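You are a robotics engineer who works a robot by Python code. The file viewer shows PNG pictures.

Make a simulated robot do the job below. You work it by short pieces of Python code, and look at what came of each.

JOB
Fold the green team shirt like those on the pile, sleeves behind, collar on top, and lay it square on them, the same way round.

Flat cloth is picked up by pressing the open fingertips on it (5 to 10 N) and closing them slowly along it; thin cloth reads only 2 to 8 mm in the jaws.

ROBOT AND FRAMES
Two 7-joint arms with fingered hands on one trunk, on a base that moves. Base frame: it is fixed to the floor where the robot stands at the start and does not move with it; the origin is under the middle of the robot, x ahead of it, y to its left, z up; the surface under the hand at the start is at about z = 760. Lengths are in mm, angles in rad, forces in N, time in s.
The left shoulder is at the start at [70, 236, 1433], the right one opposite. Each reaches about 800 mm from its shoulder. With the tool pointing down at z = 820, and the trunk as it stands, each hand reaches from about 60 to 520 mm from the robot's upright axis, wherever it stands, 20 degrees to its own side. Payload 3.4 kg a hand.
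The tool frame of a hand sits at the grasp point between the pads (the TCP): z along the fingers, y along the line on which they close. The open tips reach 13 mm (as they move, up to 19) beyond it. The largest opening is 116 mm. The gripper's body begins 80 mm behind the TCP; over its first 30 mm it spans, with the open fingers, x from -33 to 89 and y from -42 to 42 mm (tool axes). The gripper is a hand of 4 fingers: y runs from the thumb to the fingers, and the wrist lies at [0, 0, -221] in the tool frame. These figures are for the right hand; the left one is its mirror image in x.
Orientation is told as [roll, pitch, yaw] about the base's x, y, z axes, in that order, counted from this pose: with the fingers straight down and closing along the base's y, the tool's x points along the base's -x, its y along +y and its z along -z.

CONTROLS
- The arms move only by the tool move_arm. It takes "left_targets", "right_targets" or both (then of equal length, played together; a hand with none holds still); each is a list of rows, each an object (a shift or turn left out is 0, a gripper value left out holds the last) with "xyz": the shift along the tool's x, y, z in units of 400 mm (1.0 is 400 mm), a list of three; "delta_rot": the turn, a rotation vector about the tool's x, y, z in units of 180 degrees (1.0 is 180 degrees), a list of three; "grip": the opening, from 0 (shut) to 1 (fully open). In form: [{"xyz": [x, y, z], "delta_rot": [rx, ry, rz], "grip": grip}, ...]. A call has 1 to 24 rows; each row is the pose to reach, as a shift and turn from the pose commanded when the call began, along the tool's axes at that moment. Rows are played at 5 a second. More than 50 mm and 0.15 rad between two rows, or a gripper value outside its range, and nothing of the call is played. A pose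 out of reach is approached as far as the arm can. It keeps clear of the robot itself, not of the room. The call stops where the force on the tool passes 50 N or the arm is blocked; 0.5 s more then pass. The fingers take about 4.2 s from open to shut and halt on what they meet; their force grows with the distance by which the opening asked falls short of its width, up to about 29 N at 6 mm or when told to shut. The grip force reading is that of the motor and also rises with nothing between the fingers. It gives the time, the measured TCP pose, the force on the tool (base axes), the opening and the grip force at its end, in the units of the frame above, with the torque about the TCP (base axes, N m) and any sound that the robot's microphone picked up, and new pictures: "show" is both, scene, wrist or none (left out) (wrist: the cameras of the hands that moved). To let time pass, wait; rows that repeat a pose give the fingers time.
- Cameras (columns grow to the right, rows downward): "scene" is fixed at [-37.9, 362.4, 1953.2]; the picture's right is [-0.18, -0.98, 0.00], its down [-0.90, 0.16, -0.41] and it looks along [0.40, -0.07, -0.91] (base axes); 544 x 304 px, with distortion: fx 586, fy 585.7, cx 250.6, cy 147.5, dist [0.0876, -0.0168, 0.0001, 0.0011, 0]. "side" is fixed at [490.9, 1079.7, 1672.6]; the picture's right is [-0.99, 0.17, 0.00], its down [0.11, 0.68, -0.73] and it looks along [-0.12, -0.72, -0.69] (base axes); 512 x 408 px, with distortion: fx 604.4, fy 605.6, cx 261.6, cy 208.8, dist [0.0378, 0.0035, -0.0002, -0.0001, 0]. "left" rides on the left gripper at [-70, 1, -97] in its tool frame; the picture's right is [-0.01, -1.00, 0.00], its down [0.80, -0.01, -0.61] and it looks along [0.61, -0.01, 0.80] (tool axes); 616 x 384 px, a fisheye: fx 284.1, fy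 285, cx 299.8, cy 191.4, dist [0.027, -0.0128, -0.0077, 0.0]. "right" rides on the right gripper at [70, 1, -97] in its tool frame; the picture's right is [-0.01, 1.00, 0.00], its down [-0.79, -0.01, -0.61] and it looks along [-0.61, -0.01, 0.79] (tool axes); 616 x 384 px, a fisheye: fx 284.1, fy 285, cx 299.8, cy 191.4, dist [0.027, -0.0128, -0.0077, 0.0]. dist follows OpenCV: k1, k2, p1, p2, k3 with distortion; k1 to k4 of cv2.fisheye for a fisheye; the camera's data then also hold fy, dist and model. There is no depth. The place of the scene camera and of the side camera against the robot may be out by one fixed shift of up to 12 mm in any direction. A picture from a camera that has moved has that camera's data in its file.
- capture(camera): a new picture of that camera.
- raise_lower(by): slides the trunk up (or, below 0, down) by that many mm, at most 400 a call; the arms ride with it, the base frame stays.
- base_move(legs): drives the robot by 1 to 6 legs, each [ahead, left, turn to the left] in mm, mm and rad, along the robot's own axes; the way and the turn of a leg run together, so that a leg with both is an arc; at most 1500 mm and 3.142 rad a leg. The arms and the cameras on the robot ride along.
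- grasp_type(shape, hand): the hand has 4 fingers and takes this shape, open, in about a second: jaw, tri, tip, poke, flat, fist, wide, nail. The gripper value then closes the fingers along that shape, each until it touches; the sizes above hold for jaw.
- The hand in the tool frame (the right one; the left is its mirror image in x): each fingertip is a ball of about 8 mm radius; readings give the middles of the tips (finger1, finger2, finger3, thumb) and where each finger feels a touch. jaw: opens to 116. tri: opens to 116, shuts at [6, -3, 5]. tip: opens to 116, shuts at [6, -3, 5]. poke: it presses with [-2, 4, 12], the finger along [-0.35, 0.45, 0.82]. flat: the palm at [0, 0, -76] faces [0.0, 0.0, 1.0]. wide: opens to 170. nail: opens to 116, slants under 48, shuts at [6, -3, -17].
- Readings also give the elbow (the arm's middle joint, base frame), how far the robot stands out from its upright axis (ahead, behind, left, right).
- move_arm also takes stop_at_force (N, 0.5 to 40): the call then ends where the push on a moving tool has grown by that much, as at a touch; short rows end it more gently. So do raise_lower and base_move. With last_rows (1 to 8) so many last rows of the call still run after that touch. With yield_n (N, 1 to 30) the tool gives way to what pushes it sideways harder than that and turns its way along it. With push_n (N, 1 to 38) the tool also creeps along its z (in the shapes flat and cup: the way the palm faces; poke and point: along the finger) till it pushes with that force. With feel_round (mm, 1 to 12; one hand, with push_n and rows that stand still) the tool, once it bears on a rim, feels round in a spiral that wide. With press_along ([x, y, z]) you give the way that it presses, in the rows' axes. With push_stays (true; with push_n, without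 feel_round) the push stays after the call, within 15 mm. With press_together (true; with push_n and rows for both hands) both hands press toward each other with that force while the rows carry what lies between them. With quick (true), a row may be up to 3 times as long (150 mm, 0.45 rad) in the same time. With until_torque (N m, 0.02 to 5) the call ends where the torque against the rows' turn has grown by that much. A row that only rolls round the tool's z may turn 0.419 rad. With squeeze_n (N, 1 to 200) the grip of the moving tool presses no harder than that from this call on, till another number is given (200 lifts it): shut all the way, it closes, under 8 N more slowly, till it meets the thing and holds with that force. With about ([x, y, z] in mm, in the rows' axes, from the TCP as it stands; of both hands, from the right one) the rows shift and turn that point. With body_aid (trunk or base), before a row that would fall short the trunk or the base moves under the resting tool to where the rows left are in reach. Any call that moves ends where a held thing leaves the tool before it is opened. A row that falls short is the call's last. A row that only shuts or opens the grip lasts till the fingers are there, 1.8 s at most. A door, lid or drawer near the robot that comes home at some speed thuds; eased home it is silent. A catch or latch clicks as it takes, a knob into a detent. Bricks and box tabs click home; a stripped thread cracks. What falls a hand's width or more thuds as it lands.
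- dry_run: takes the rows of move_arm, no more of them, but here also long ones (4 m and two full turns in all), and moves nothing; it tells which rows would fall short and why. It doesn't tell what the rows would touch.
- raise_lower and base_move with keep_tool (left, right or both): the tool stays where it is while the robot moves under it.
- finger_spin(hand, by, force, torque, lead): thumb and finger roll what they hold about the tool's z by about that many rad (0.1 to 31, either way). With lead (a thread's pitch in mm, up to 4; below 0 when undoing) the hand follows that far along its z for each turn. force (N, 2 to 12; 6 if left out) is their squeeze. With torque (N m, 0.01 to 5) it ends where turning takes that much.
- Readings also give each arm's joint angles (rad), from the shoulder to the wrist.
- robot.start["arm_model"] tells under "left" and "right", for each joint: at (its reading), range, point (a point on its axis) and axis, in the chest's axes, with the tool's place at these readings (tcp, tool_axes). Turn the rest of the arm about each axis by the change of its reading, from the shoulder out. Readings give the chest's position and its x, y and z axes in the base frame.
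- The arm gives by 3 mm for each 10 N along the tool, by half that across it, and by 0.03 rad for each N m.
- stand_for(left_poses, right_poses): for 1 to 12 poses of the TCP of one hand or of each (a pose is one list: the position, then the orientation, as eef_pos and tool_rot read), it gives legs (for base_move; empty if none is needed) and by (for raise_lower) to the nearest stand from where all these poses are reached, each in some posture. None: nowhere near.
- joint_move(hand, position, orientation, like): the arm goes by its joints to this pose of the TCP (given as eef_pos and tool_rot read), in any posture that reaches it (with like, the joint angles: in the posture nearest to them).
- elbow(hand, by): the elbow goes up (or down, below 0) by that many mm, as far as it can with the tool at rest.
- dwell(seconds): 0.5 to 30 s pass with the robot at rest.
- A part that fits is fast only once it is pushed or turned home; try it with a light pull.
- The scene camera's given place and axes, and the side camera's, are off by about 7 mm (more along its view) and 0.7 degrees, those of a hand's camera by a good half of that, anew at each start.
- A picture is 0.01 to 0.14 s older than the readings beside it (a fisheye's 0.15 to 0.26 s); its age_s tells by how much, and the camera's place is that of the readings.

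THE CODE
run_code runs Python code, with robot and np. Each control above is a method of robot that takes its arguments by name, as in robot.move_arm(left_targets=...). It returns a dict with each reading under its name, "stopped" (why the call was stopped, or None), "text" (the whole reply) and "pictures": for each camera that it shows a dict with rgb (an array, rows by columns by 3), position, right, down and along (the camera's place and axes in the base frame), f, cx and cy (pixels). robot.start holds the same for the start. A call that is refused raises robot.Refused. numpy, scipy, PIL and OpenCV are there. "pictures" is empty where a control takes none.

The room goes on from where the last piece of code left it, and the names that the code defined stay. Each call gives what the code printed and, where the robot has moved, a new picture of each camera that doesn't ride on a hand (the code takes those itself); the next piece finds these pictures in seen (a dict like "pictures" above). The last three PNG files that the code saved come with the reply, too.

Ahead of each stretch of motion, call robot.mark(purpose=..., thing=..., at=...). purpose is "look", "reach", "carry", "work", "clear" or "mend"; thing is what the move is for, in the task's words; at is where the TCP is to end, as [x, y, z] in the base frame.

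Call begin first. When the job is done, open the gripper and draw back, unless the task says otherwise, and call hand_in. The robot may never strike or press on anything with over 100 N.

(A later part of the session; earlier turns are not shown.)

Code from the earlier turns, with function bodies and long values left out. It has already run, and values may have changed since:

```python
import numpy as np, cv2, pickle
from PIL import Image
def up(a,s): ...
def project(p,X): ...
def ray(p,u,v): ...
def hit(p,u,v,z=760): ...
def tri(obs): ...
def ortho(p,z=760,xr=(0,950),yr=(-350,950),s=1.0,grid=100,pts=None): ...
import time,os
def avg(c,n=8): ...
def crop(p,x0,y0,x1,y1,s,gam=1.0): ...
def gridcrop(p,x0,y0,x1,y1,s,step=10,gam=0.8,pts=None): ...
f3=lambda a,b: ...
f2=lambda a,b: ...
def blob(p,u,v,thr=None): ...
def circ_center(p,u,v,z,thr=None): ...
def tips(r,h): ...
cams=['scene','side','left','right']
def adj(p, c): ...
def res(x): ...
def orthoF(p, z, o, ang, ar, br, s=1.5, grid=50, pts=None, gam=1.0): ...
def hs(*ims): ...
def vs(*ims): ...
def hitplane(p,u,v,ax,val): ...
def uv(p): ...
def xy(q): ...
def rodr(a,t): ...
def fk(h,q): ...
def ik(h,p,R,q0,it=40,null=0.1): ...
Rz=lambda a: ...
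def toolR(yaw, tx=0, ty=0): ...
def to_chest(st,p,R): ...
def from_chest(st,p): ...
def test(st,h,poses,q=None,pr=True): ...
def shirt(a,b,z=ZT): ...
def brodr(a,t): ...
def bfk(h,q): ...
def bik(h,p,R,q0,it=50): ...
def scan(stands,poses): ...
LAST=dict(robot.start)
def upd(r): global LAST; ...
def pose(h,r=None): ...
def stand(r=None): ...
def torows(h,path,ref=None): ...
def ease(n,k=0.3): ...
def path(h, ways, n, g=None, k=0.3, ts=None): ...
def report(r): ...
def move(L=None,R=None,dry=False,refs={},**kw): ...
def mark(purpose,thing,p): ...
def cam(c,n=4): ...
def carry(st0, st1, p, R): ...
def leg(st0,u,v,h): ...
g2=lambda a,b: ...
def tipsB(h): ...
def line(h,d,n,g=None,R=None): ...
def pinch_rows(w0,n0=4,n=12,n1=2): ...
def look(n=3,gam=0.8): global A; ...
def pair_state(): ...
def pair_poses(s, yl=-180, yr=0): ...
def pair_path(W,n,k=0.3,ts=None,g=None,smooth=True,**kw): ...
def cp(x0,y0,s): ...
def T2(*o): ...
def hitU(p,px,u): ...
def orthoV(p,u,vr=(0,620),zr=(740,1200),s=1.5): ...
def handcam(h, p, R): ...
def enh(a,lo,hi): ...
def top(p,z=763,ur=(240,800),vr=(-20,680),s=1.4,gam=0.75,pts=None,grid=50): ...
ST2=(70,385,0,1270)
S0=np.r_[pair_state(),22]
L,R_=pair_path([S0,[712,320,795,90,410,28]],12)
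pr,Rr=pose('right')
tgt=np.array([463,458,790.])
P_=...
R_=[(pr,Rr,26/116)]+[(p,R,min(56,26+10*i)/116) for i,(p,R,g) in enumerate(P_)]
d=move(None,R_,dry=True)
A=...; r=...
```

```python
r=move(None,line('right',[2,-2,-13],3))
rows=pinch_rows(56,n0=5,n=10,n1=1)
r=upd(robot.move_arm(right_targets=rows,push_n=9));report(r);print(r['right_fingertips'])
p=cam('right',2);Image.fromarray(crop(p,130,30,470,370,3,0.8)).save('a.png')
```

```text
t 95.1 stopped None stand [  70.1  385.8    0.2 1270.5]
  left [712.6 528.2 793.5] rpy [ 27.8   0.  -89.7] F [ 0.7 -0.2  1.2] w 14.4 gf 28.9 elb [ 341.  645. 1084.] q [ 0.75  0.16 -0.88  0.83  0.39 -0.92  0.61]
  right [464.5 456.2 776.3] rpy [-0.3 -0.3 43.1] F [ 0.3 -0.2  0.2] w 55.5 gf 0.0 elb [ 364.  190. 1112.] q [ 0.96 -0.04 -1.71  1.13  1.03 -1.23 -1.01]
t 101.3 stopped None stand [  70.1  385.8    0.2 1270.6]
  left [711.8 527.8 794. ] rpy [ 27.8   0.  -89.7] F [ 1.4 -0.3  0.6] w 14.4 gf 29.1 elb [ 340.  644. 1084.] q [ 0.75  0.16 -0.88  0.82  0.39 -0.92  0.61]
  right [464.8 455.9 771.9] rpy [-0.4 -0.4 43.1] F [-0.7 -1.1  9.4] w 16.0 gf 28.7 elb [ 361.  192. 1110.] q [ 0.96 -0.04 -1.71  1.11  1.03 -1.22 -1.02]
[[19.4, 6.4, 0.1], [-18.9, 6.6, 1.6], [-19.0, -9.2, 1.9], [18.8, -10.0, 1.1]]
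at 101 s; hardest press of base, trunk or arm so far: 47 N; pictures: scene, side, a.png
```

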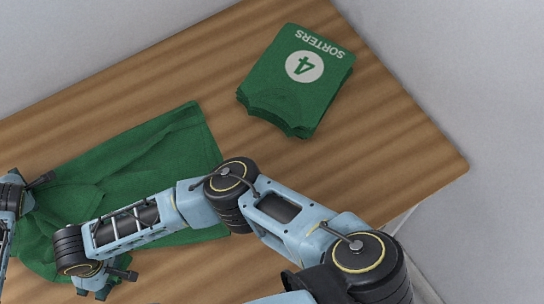

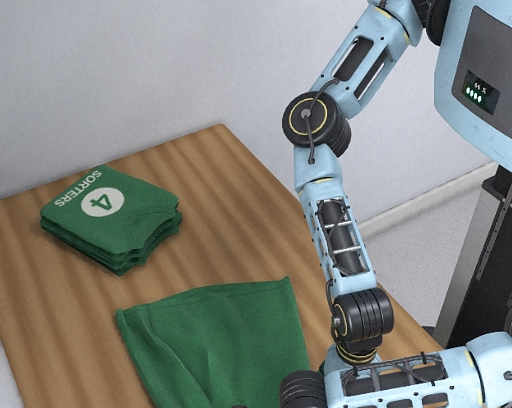

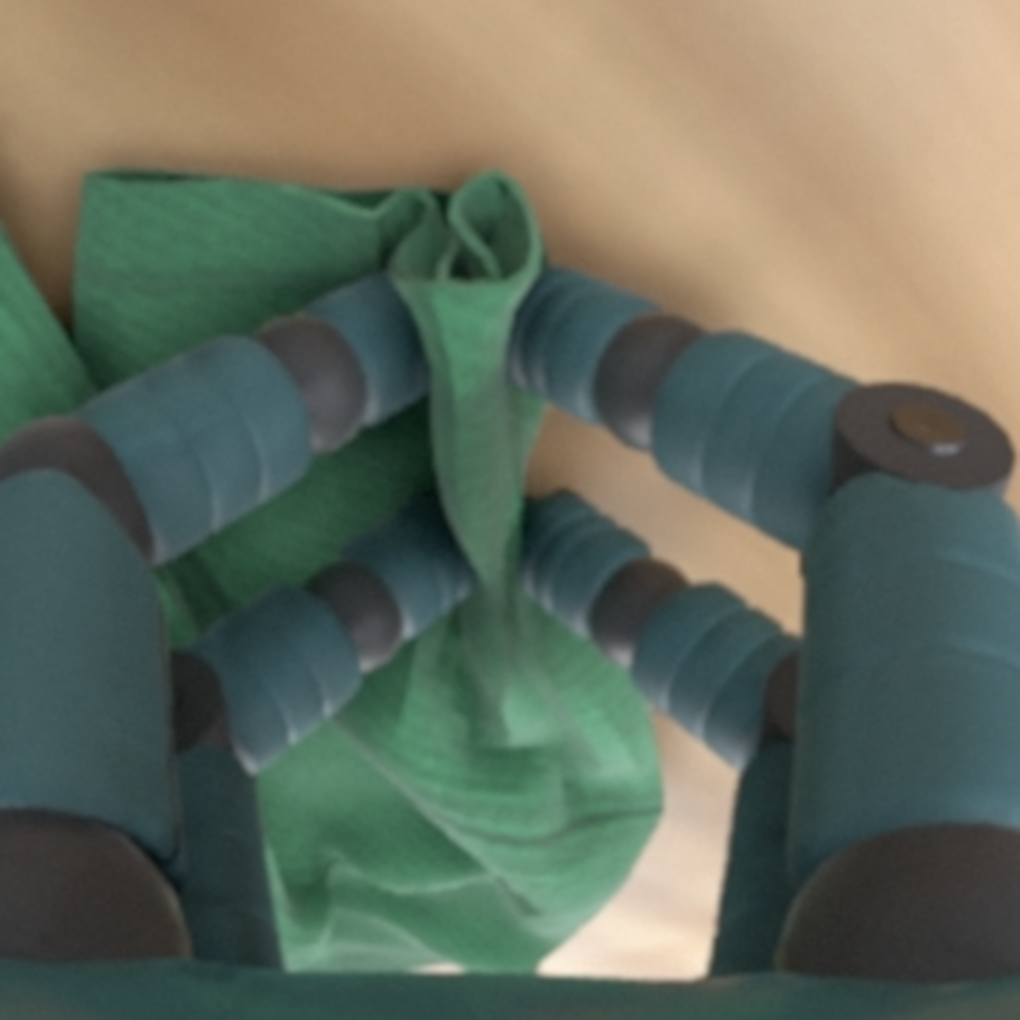

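```python
def LR(lw,rw,n,k=0.25,ts=None,gl=None,gr=None):
    ts=ts or list(range(len(lw)+1))
    return path('left',lw,n,k=k,ts=ts,g=gl),path('right',rw,n,k=k,ts=ts,g=gr)
V=lambda *a:np.array(a,float)
l1=(V(665,500,950),toolR(-100,-20));r1=(V(440,310,905),toolR(55))
st=(70,386,0,1432)
test(st,'left',[(l1[0]+[0,0,160],l1[1]),(V(540,470,1190),toolR(-125,-10)),(V(435,372,1235),toolR(-150,0,0)),(V(640,500,960),toolR(-150,0,0))],q=np.array(LAST['left_joint angles']))
test(st,'right',[(r1[0]+[0,0,160],r1[1]),(V(480,180,1135),toolR(85,10)),(V(583,116,1178),toolR(120,20)),(V(730,215,930),toolR(120,35))],q=np.array(LAST['right_joint angles']))
L,R_=LR([l1],[r1],12)
d=move(L,R_,dry=True)
if 'every row is in reach' in d['text']:
    mark('mend','the green shirt: hang it out by shoulder and sleeve',[435,372,1235])
    r=move(L,R_)
    if not r['stopped']:
        r=upd(robot.raise_lower(by=1432-stand()[3]));report(r)
    L,R_=LR([(V(540,470,1195),toolR(-125,-10)),(V(435,372,1235),toolR(-150,0,0))],[(V(480,180,1140),toolR(85,10)),(V(583,116,1178),toolR(120,20))],20)
    d=move(L,R_,dry=True)
```

```text
left [ 665.  500. 1110.] err 0 0.00 q [ 0.88  0.39 -0.93  1.44  0.7  -1.46  0.58] margin 0.54 j6 elbow [ 358.  706. 1280.] sw 473
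  left [ 540.  470. 1190.] err 0 0.00 q [ 1.2   0.62 -1.24  1.88  1.23 -1.62  0.57] margin 0.39 j6 elbow [ 371.  759. 1357.] sw 387
  left [ 435.  372. 1235.] err 0 0.00 q [ 1.64  0.3  -1.56  1.9   1.65 -1.58  0.55] margin 0.43 j6 elbow [ 414.  676. 1453.] sw 384
  left [640. 500. 960.] err 0 0.00 q [ 1.1   0.1  -1.56  0.6   1.32 -1.16 -0.5 ] margin 0.50 j2 elbow [ 390.  620. 1308.] sw 569
  right [ 440.  310. 1065.] err 0 0.00 q [ 1.2   0.6  -1.66  1.98  1.17 -1.42 -1.11] margin 0.54 j4 elbow [ 369.   19. 1342.] sw 366
  right [ 480.  180. 1135.] err 0 0.00 q [ 1.35  1.09 -1.61  2.22  1.18 -1.39 -1.88] margin 0.29 j4 elbow [ 293.  -79. 1397.] sw 309
  right [ 583.  116. 1178.] err 0 0.00 q [ 1.39  1.2  -1.51  1.9   1.41 -1.15 -2.95] margin 0.05 j7 elbow [ 268.  -95. 1412.] sw 382
  right [730. 215. 930.] err 2 0.59 q [ 0.94  0.29 -1.46  0.56  1.56 -0.44 -2.97] margin 0.03 j7 elbow [ 366.  100. 1276.] sw 570
every row is in reach
left fingertips at the last pose, as now bent (base frame): [[440.0, 695.0, 951.0], [434.0, 732.0, 951.0], [419.0, 729.0, 945.0], [425.0, 693.0, 945.0]]
right fingertips at the last pose, as now bent (base frame): [[282.0, 435.0, 901.0], [289.0, 472.0, 899.0], [305.0, 469.0, 899.0], [298.0, 432.0, 900.0]]
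t 104.5 stopped None stand [  70.1  385.8    0.2 1270.4]
  left [664.8 499.9 949.3] rpy [  20.1    0.  -100.1] F [ 0.5 -0.2  0.2] w 14.4 gf 29.1 elb [ 347.  694. 1104.] q [ 0.82  0.34 -0.82  1.44  0.61 -1.51  0.52]
  right [440.  309.3 901.7] rpy [ 0.2  0.  54.8] F [0.3 0.5 0.4] w 15.6 gf 28.7 elb [ 363.   17. 1175.] q [ 1.17  0.61 -1.63  1.98  1.15 -1.44 -1.12]
t 107.5 stopped None stand [  70.1  385.8    0.2 1431.5]
  left [ 664.9  499.5 1110.4] rpy [  20.1    0.  -100.1] F [ 1.8 -0.1 -0.3] w 14.4 gf 29.2 elb [ 348.  695. 1267.] q [ 0.83  0.34 -0.83  1.44  0.62 -1.51  0.53]
  right [ 440.3  309.6 1062.7] rpy [ 0.2  0.3 54.8] F [0.3 0.2 0. ] w 15.6 gf 28.5 elb [ 365.   19. 1339.] q [ 1.19  0.61 -1.65  1.98  1.16 -1.43 -1.11]
every row is in reach
left fingertips at the last pose, as now bent (base frame): [[257.0, 488.0, 1234.0], [281.0, 518.0, 1233.0], [269.0, 528.0, 1233.0], [245.0, 499.0, 1234.0]]
right fingertips at the last pose, as now bent (base frame): [[508.0, 310.0, 1176.0], [478.0, 333.0, 1173.0], [487.0, 345.0, 1179.0], [517.0, 323.0, 1179.0]]
at 108 s; hardest press of base, trunk or arm so far: 47 N; pictures: scene, side
```

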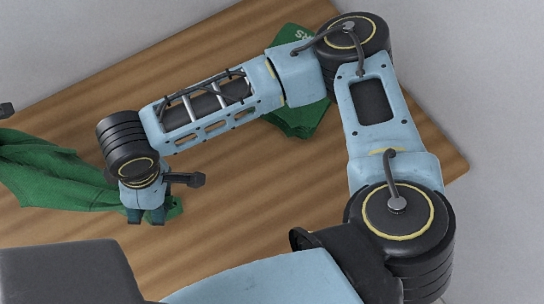

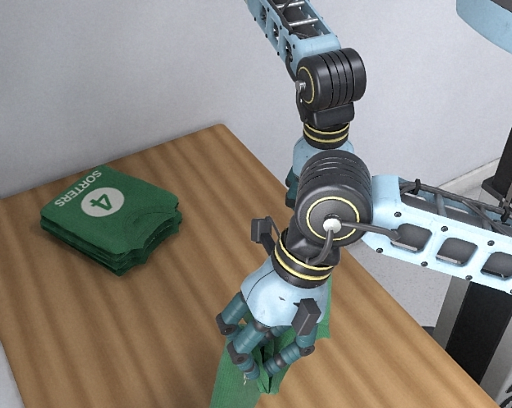

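```python
L,R_=LR([(V(540,470,1200),toolR(-125,-10)),(V(435,372,1235),toolR(-150,0,0))],[(V(480,180,1145),toolR(78,8)),(V(583,116,1178),toolR(95,15))],20)
d=move(L,R_,dry=True)
if 'every row is in reach' in d['text']:
    r=move(L,R_)
    time.sleep(1.5)
    look(n=1)
```

```text
every row is in reach
left fingertips at the last pose, as now bent (base frame): [[257.0, 488.0, 1234.0], [281.0, 518.0, 1233.0], [269.0, 528.0, 1233.0], [245.0, 499.0, 1234.0]]
right fingertips at the last pose, as now bent (base frame): [[500.0, 307.0, 1176.0], [482.0, 340.0, 1174.0], [496.0, 347.0, 1178.0], [514.0, 315.0, 1179.0]]
t 113.5 stopped None stand [  70.1  385.8    0.2 1430.1]
  left [ 434.1  372.5 1235.5] rpy [   0.     0.  -149.9] F [ 1.1 -0.9  0.2] w 14.1 gf 28.8 elb [ 410.  675. 1411.] q [ 1.48  0.29 -1.41  1.9   1.53 -1.73  0.55]
  right [ 583.4  116.2 1178.4] rpy [-15.2  -0.1  95. ] F [-0.8  0.2  0.2] w 15.6 gf 29.3 elb [ 287.  -83. 1411.] q [ 1.43  1.12 -1.52  1.9   1.31 -1.32 -2.42]
at 114 s; hardest press of base, trunk or arm so far: 47 N; pictures: scene, side, a.png, b.png
```

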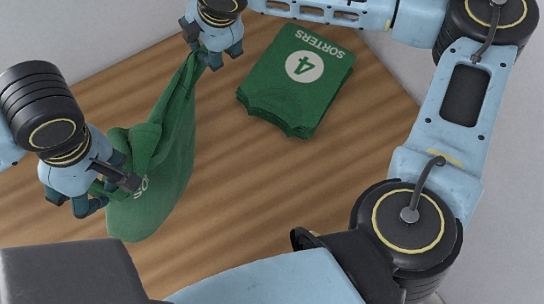

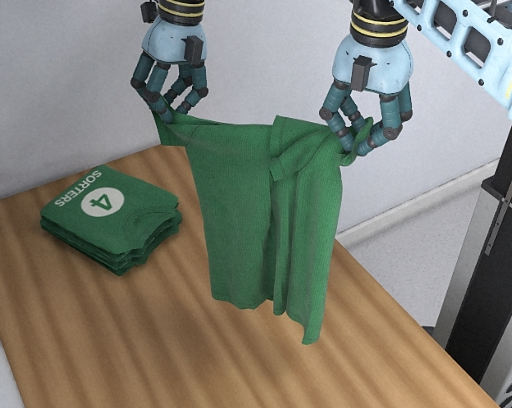

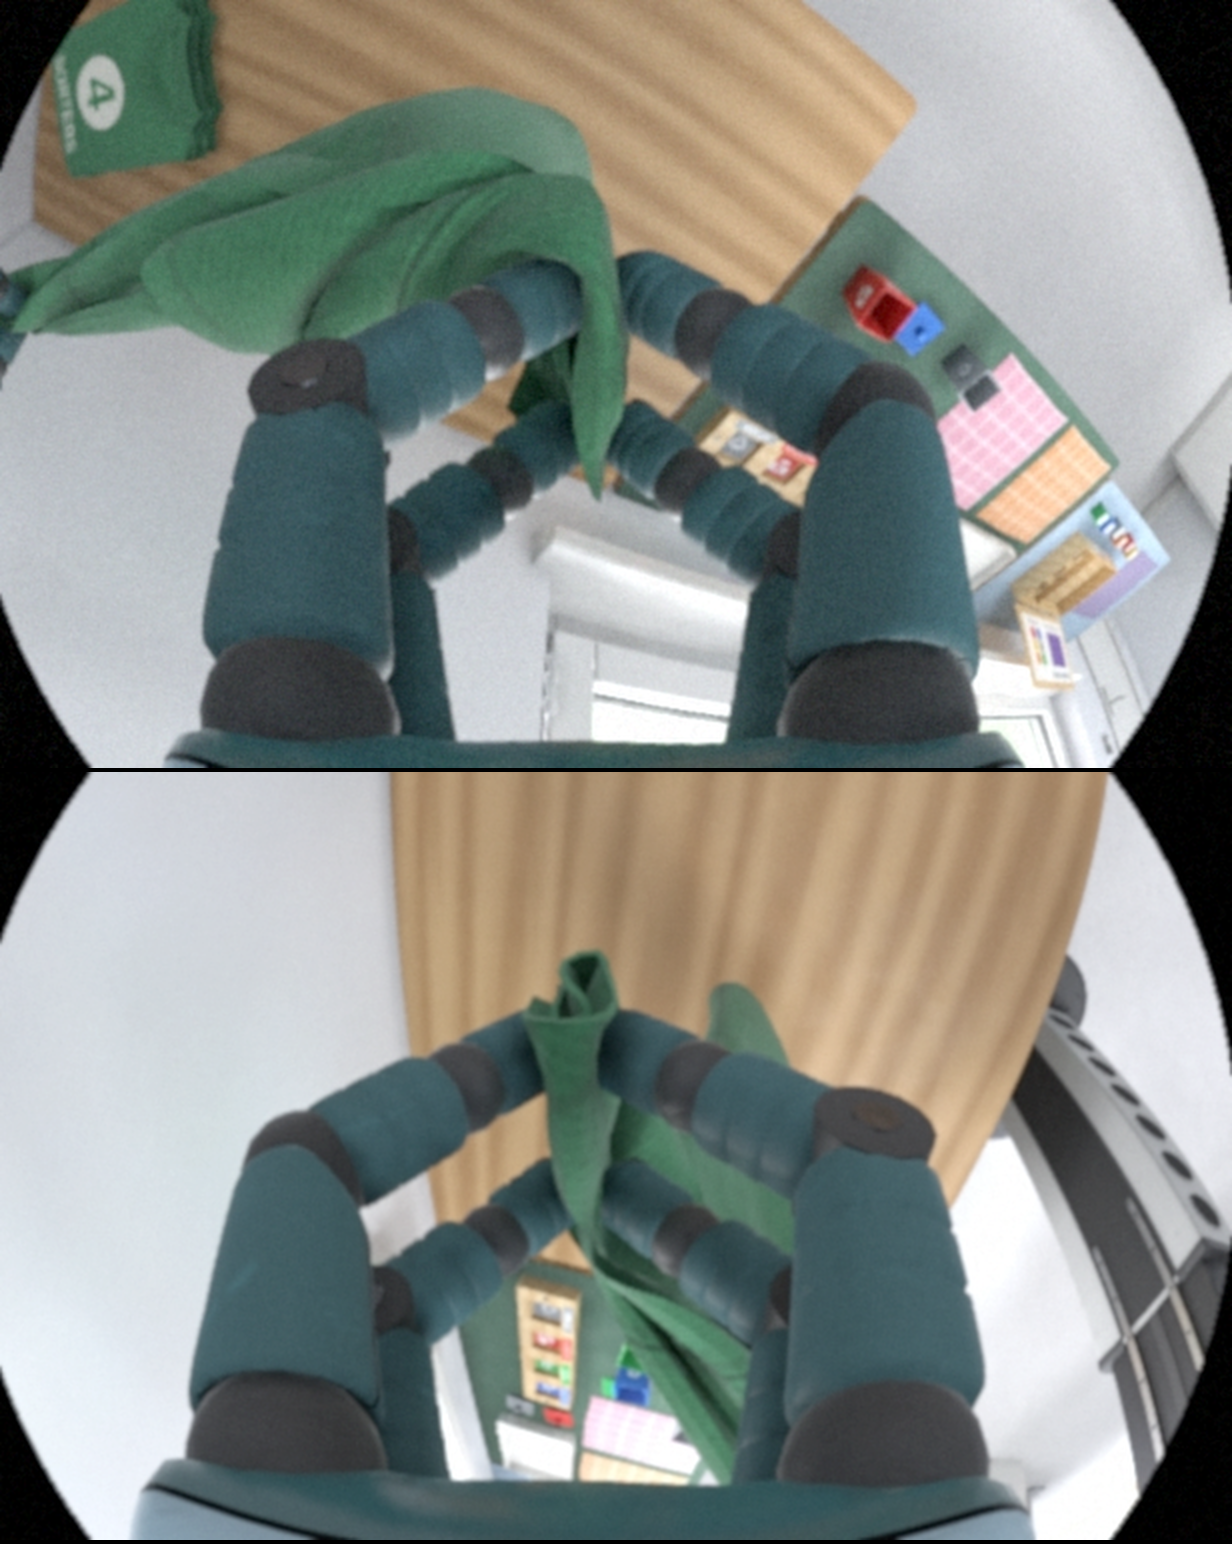

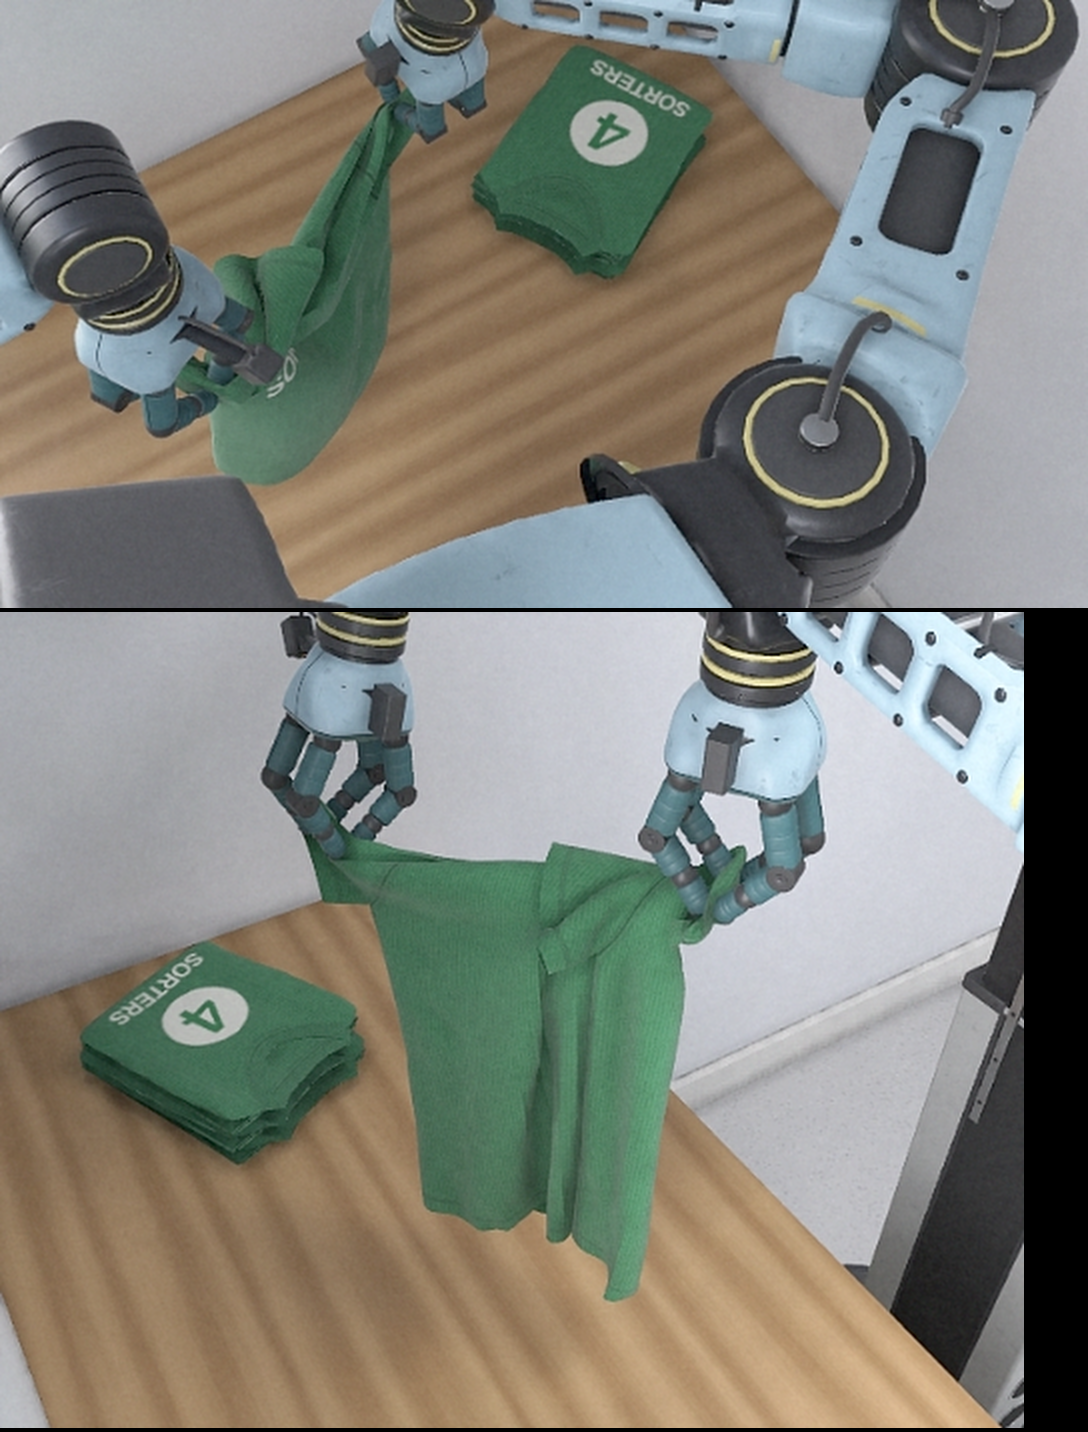

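```python
A={c:cam(c,4) for c in cams}
Image.fromarray(crop(A['side'],140,80,400,360,5,0.9)).save('a.png')
Image.fromarray(crop(A['scene'],70,30,230,255,6,0.7)).save('b.png')
Image.fromarray(crop(A['left'],0,20,340,260,4,0.8)).save('c.png')
```

```text
at 114 s; hardest press of base, trunk or arm so far: 47 N; pictures: a.png, b.png, c.png
```

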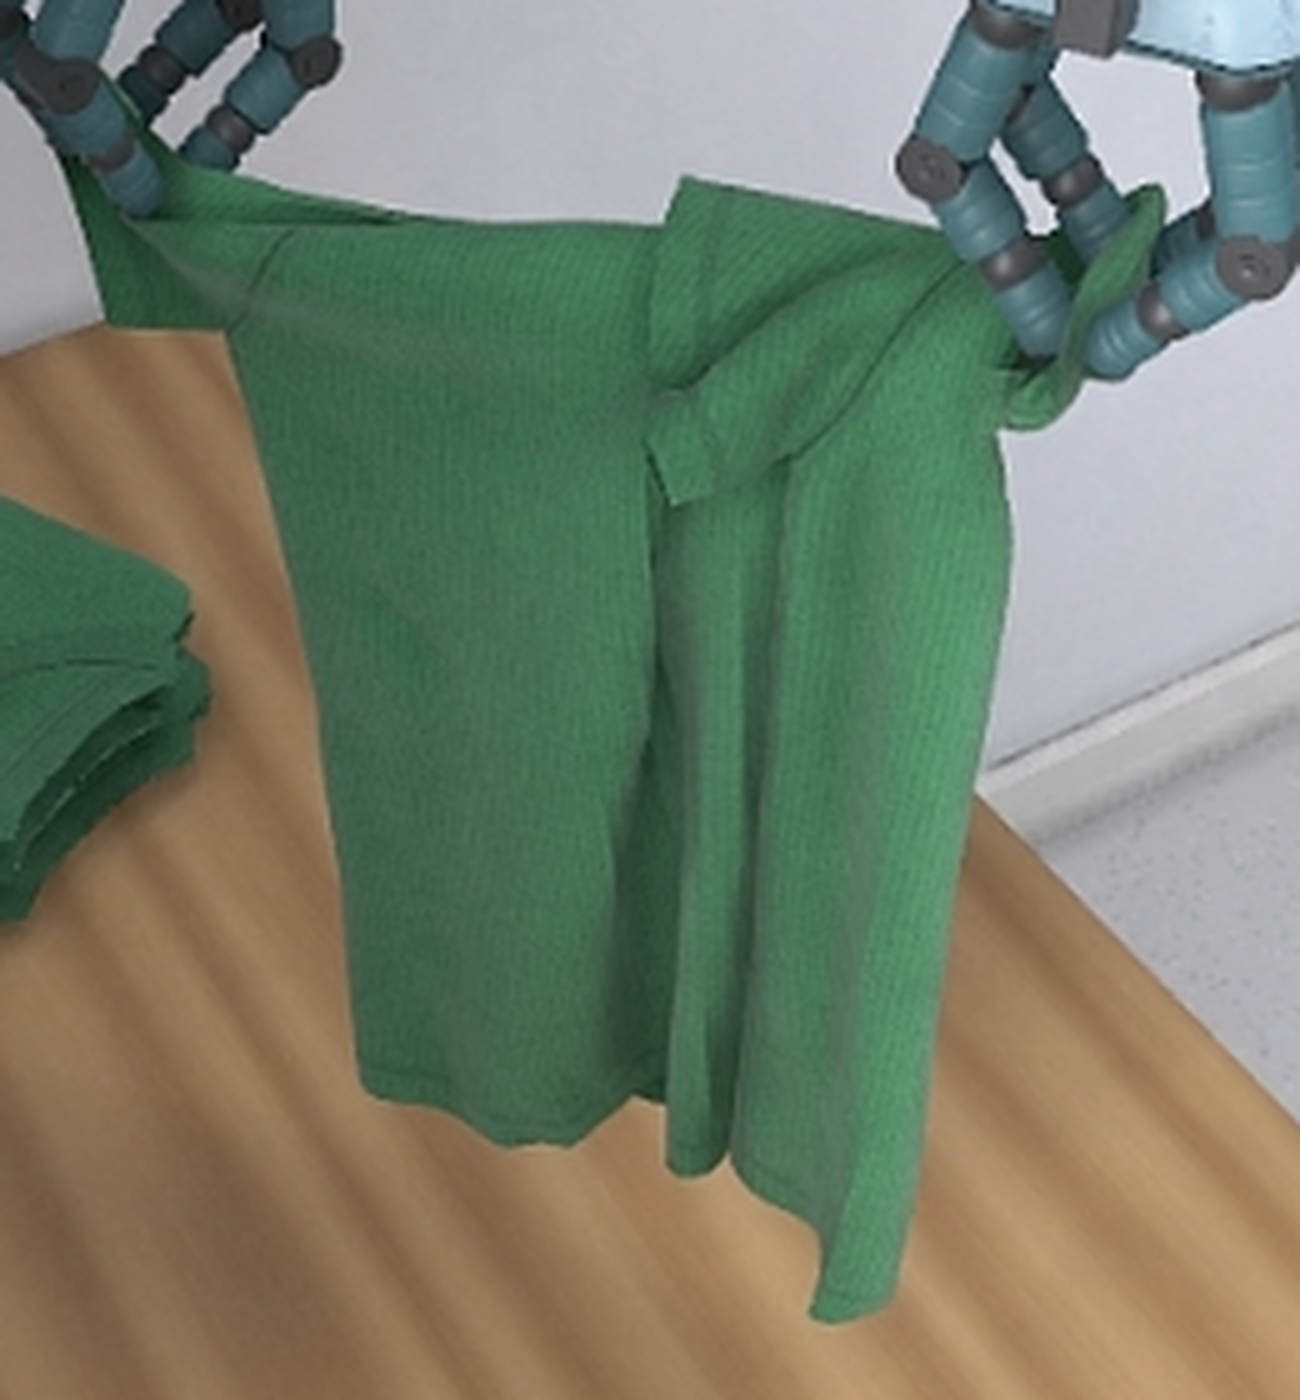

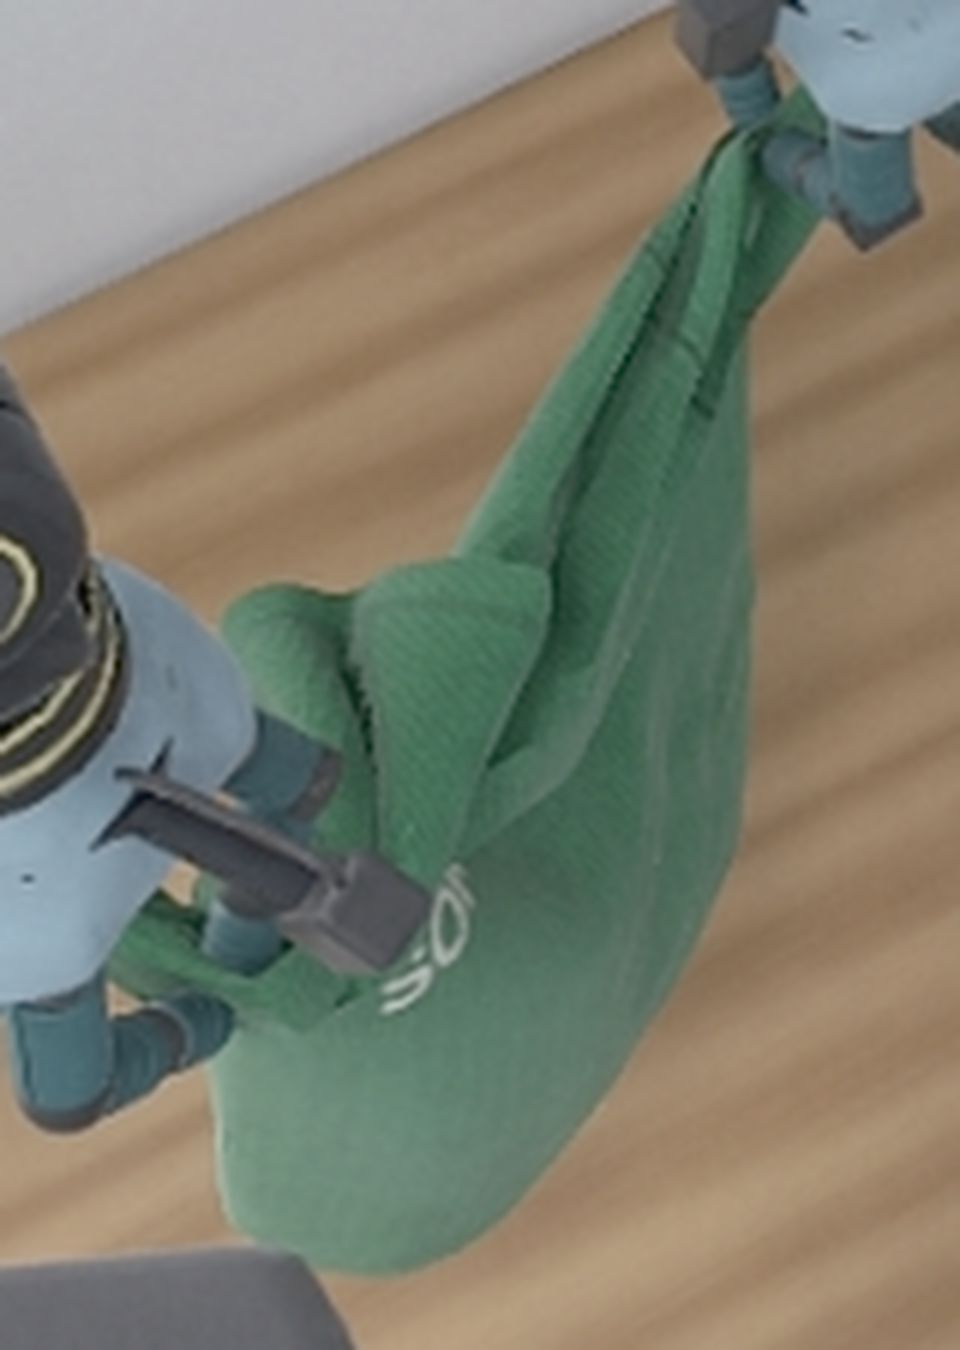

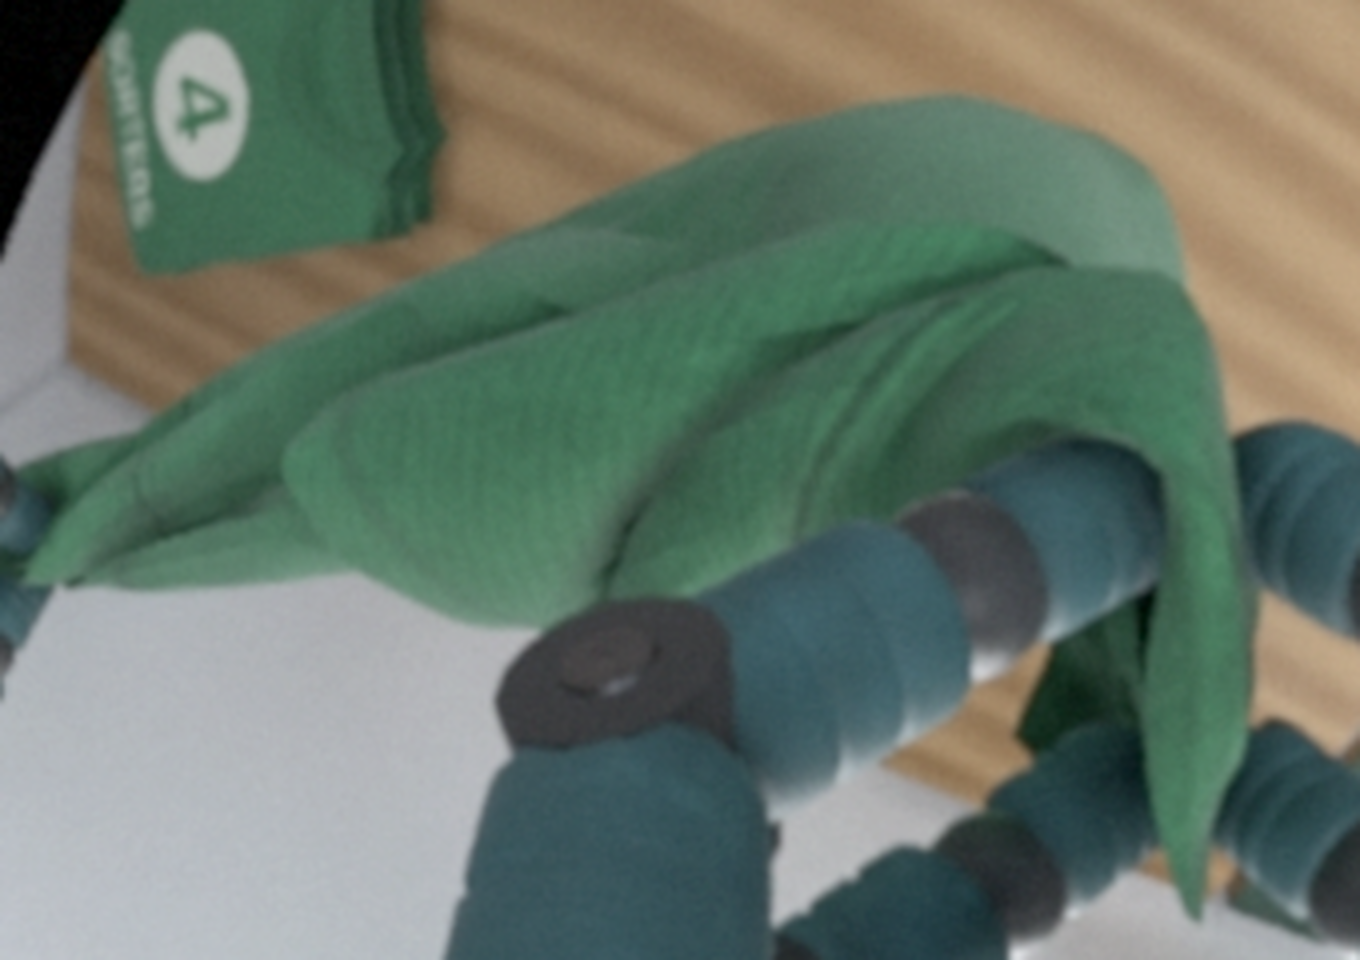

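```python
print('B',T2((A['side'],212.5,297),(A['right'],362,107)),T2((A['side'],212.5,297),(A['scene'],193.5,170)))
for z in (770,800,830): print(z,uv(hit(A['side'],306,344,z)).round(),uv(hit(A['scene'],110,232,z)).round(),uv(hit(A['side'],212.5,297,z)).round(),uv(hit(A['right'],362,107,z)).round())
st=stand()
test(st,'left',[(V(545,530,1225),toolR(-145,0,0)),(V(420,410,1020),toolR(-145)),(V(350,350,850),toolR(-145))],q=np.array(LAST['left_joint angles']))
test(st,'right',[(V(725,290,1170),toolR(90,35)),(V(600,170,965),toolR(90,20)),(V(535,115,880),toolR(85,10))],q=np.array(LAST['right_joint angles']))
Image.fromarray(crop(A['right'],240,60,460,384,4,0.9)).save('a.png')
```

```text
B (array([570., 204., 830.]), array([1.8, 1.8])) (array([561., 190., 806.]), array([4.8, 4.8]))
770 [460. 336. 770.] [543. 406. 770.] [552. 159. 770.] [569. 226. 770.]
800 [473. 352. 800.] [531. 404. 800.] [562. 181. 800.] [569. 215. 800.]
830 [486. 368. 830.] [520. 403. 830.] [572. 203. 830.] [568. 204. 830.]
  left [ 545.  530. 1225.] err 0 0.00 q [ 1.6   0.71 -1.56  1.76  1.6  -1.59  0.09] margin 0.41 j6 elbow [ 370.  779. 1438.] sw 412
  left [ 420.  410. 1020.] err 0 0.00 q [ 1.16  0.39 -1.77  1.84  1.1  -1.35  0.57] margin 0.66 j6 elbow [ 383.  702. 1321.] sw 396
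  left [350. 350. 850.] err 0 0.00 q [ 0.64  0.09 -1.73  1.29  0.68 -1.18  0.51] margin 0.49 j2 elbow [ 305.  619. 1208.] sw 496
  right [ 725.  290. 1170.] err 0 0.00 q [ 1.4   0.45 -1.57  1.39  0.89 -1.15 -2.04] margin 0.85 j2 elbow [ 402.   59. 1386.] sw 480
  right [600. 170. 965.] err 0 0.00 q [ 1.02  0.77 -1.64  1.52  0.83 -0.92 -2.1 ] margin 0.91 j7 elbow [ 331.  -18. 1315.] sw 458
  right [535. 115. 880.] err 0 0.00 q [ 0.84  0.79 -1.61  1.37  0.94 -0.83 -2.2 ] margin 0.80 j7 elbow [ 304.  -23. 1287.] sw 484
at 114 s; hardest press of base, trunk or arm so far: 47 N; pictures: a.png
```

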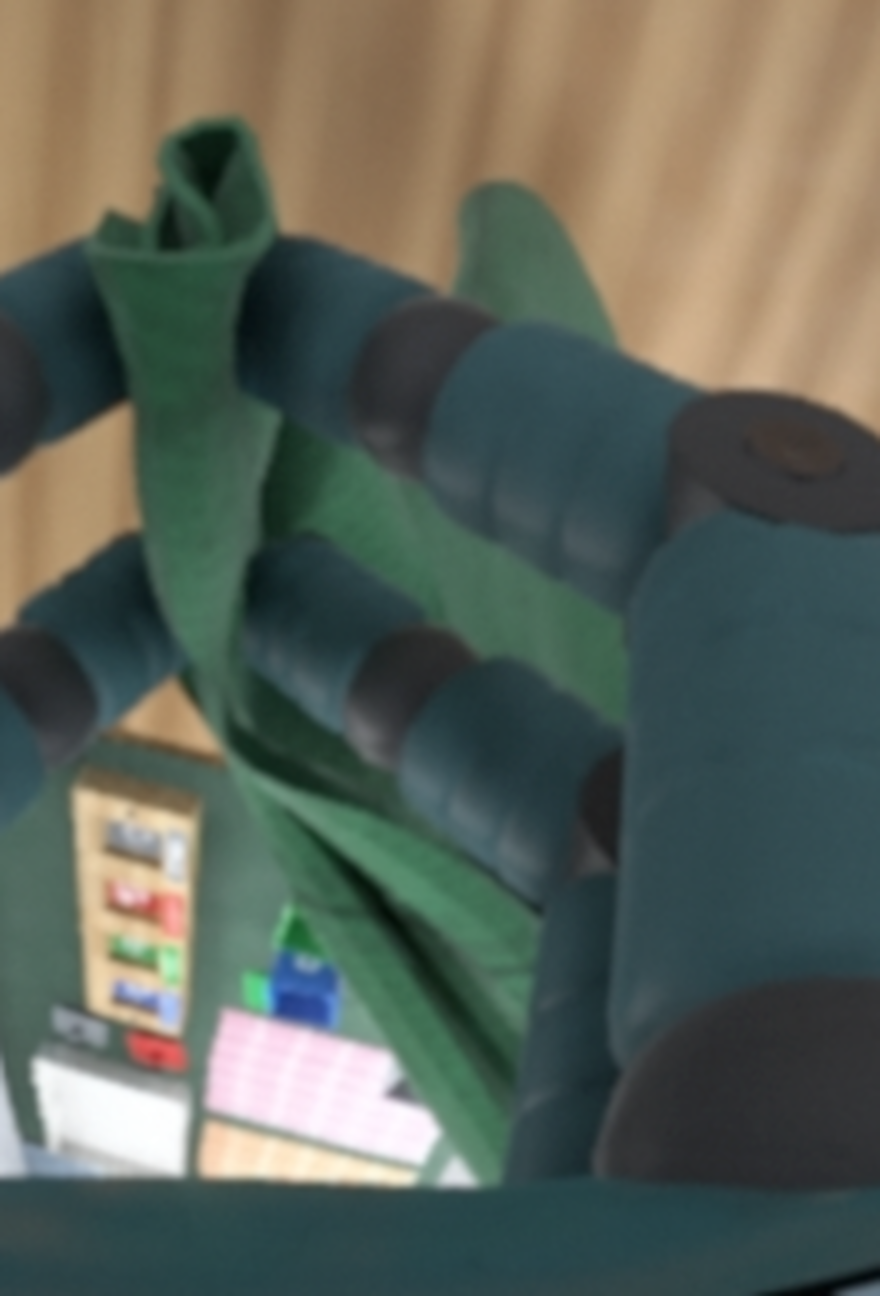

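```python
lw=[(V(472,595,1222),toolR(-145)),(V(450,568,1150),toolR(-145)),(V(368,452,990),toolR(-145)),(V(345,420,850),toolR(-145))]
rw=[(V(655,362,1168),toolR(95,35)),(V(635,335,1095),toolR(95,32)),(V(548,213,945),toolR(90,20)),(V(520,182,895),toolR(85,15))]
L,R_=LR(lw,rw,40,k=0.12,ts=[0,3,4.1,7,8.6])
d=move(L[:24],R_[:24],dry=True)
d2=move(L[::2],R_[::2],dry=True)
if 'every row is in reach' in d['text'] and 'every row is in reach' in d2['text']:
    mark('mend','the green shirt: lay its hem corner down for the left hand',lw[-1][0])
    L,R_=LR(lw[:1],rw[:1],11,k=0.35)
    r=move(L,R_)
    if not r['stopped']:
        L,R_=LR(lw[1:],rw[1:],24,k=0.12,ts=[0,1.1,4,5.6])
        r=move(L,R_)
    look(n=1)
    top(A['scene']).save('c.png')
```

```text
every row is in reach
left fingertips at the last pose, as now bent (base frame): [[187.0, 622.0, 1087.0], [209.0, 653.0, 1086.0], [196.0, 662.0, 1086.0], [174.0, 631.0, 1087.0]]
right fingertips at the last pose, as now bent (base frame): [[453.0, 473.0, 1026.0], [436.0, 507.0, 1024.0], [450.0, 514.0, 1032.0], [466.0, 479.0, 1032.0]]
every row is in reach
left fingertips at the last pose, as now bent (base frame): [[159.0, 501.0, 854.0], [181.0, 532.0, 853.0], [167.0, 541.0, 853.0], [146.0, 509.0, 854.0]]
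right fingertips at the last pose, as now bent (base frame): [[414.0, 345.0, 895.0], [402.0, 381.0, 892.0], [417.0, 386.0, 897.0], [429.0, 349.0, 897.0]]
t 117.7 stopped None stand [  70.1  385.8    0.2 1431.6]
  left [ 473.3  594.4 1222.1] rpy [  -0.3    0.2 -145.3] F [ 0.9 -1.   0.5] w 14.1 gf 29.2 elb [ 301.  845. 1408.] q [ 1.38  1.03 -1.32  2.13  1.53 -1.7   0.11]
  right [ 654.4  362.2 1167.3] rpy [-34.9   0.2  95.1] F [-0.7 -0.7  1.1] w 14.8 gf 29.2 elb [ 402.   74. 1384.] q [ 1.4   0.39 -1.61  1.62  0.82 -1.26 -1.86]
t 124.6 stopped None stand [  70.1  385.8    0.2 1431.6]
  left [345.7 418.1 850.4] rpy [  -0.1   -0.  -145. ] F [-0.   0.2  0.7] w 14.1 gf 29.3 elb [ 315.  680. 1227.] q [ 0.74  0.31 -1.85  1.51  0.71 -1.11  0.57]
  right [519.4 183.5 894.6] rpy [-15.1  -0.1  85. ] F [-0.4  0.1  0.2] w 14.4 gf 29.0 elb [ 324.   -8. 1299.] q [ 0.97  0.72 -1.84  1.54  0.72 -0.86 -1.78]
at 125 s; hardest press of base, trunk or arm so far: 47 N; pictures: scene, side, a.png, b.png, c.png
```

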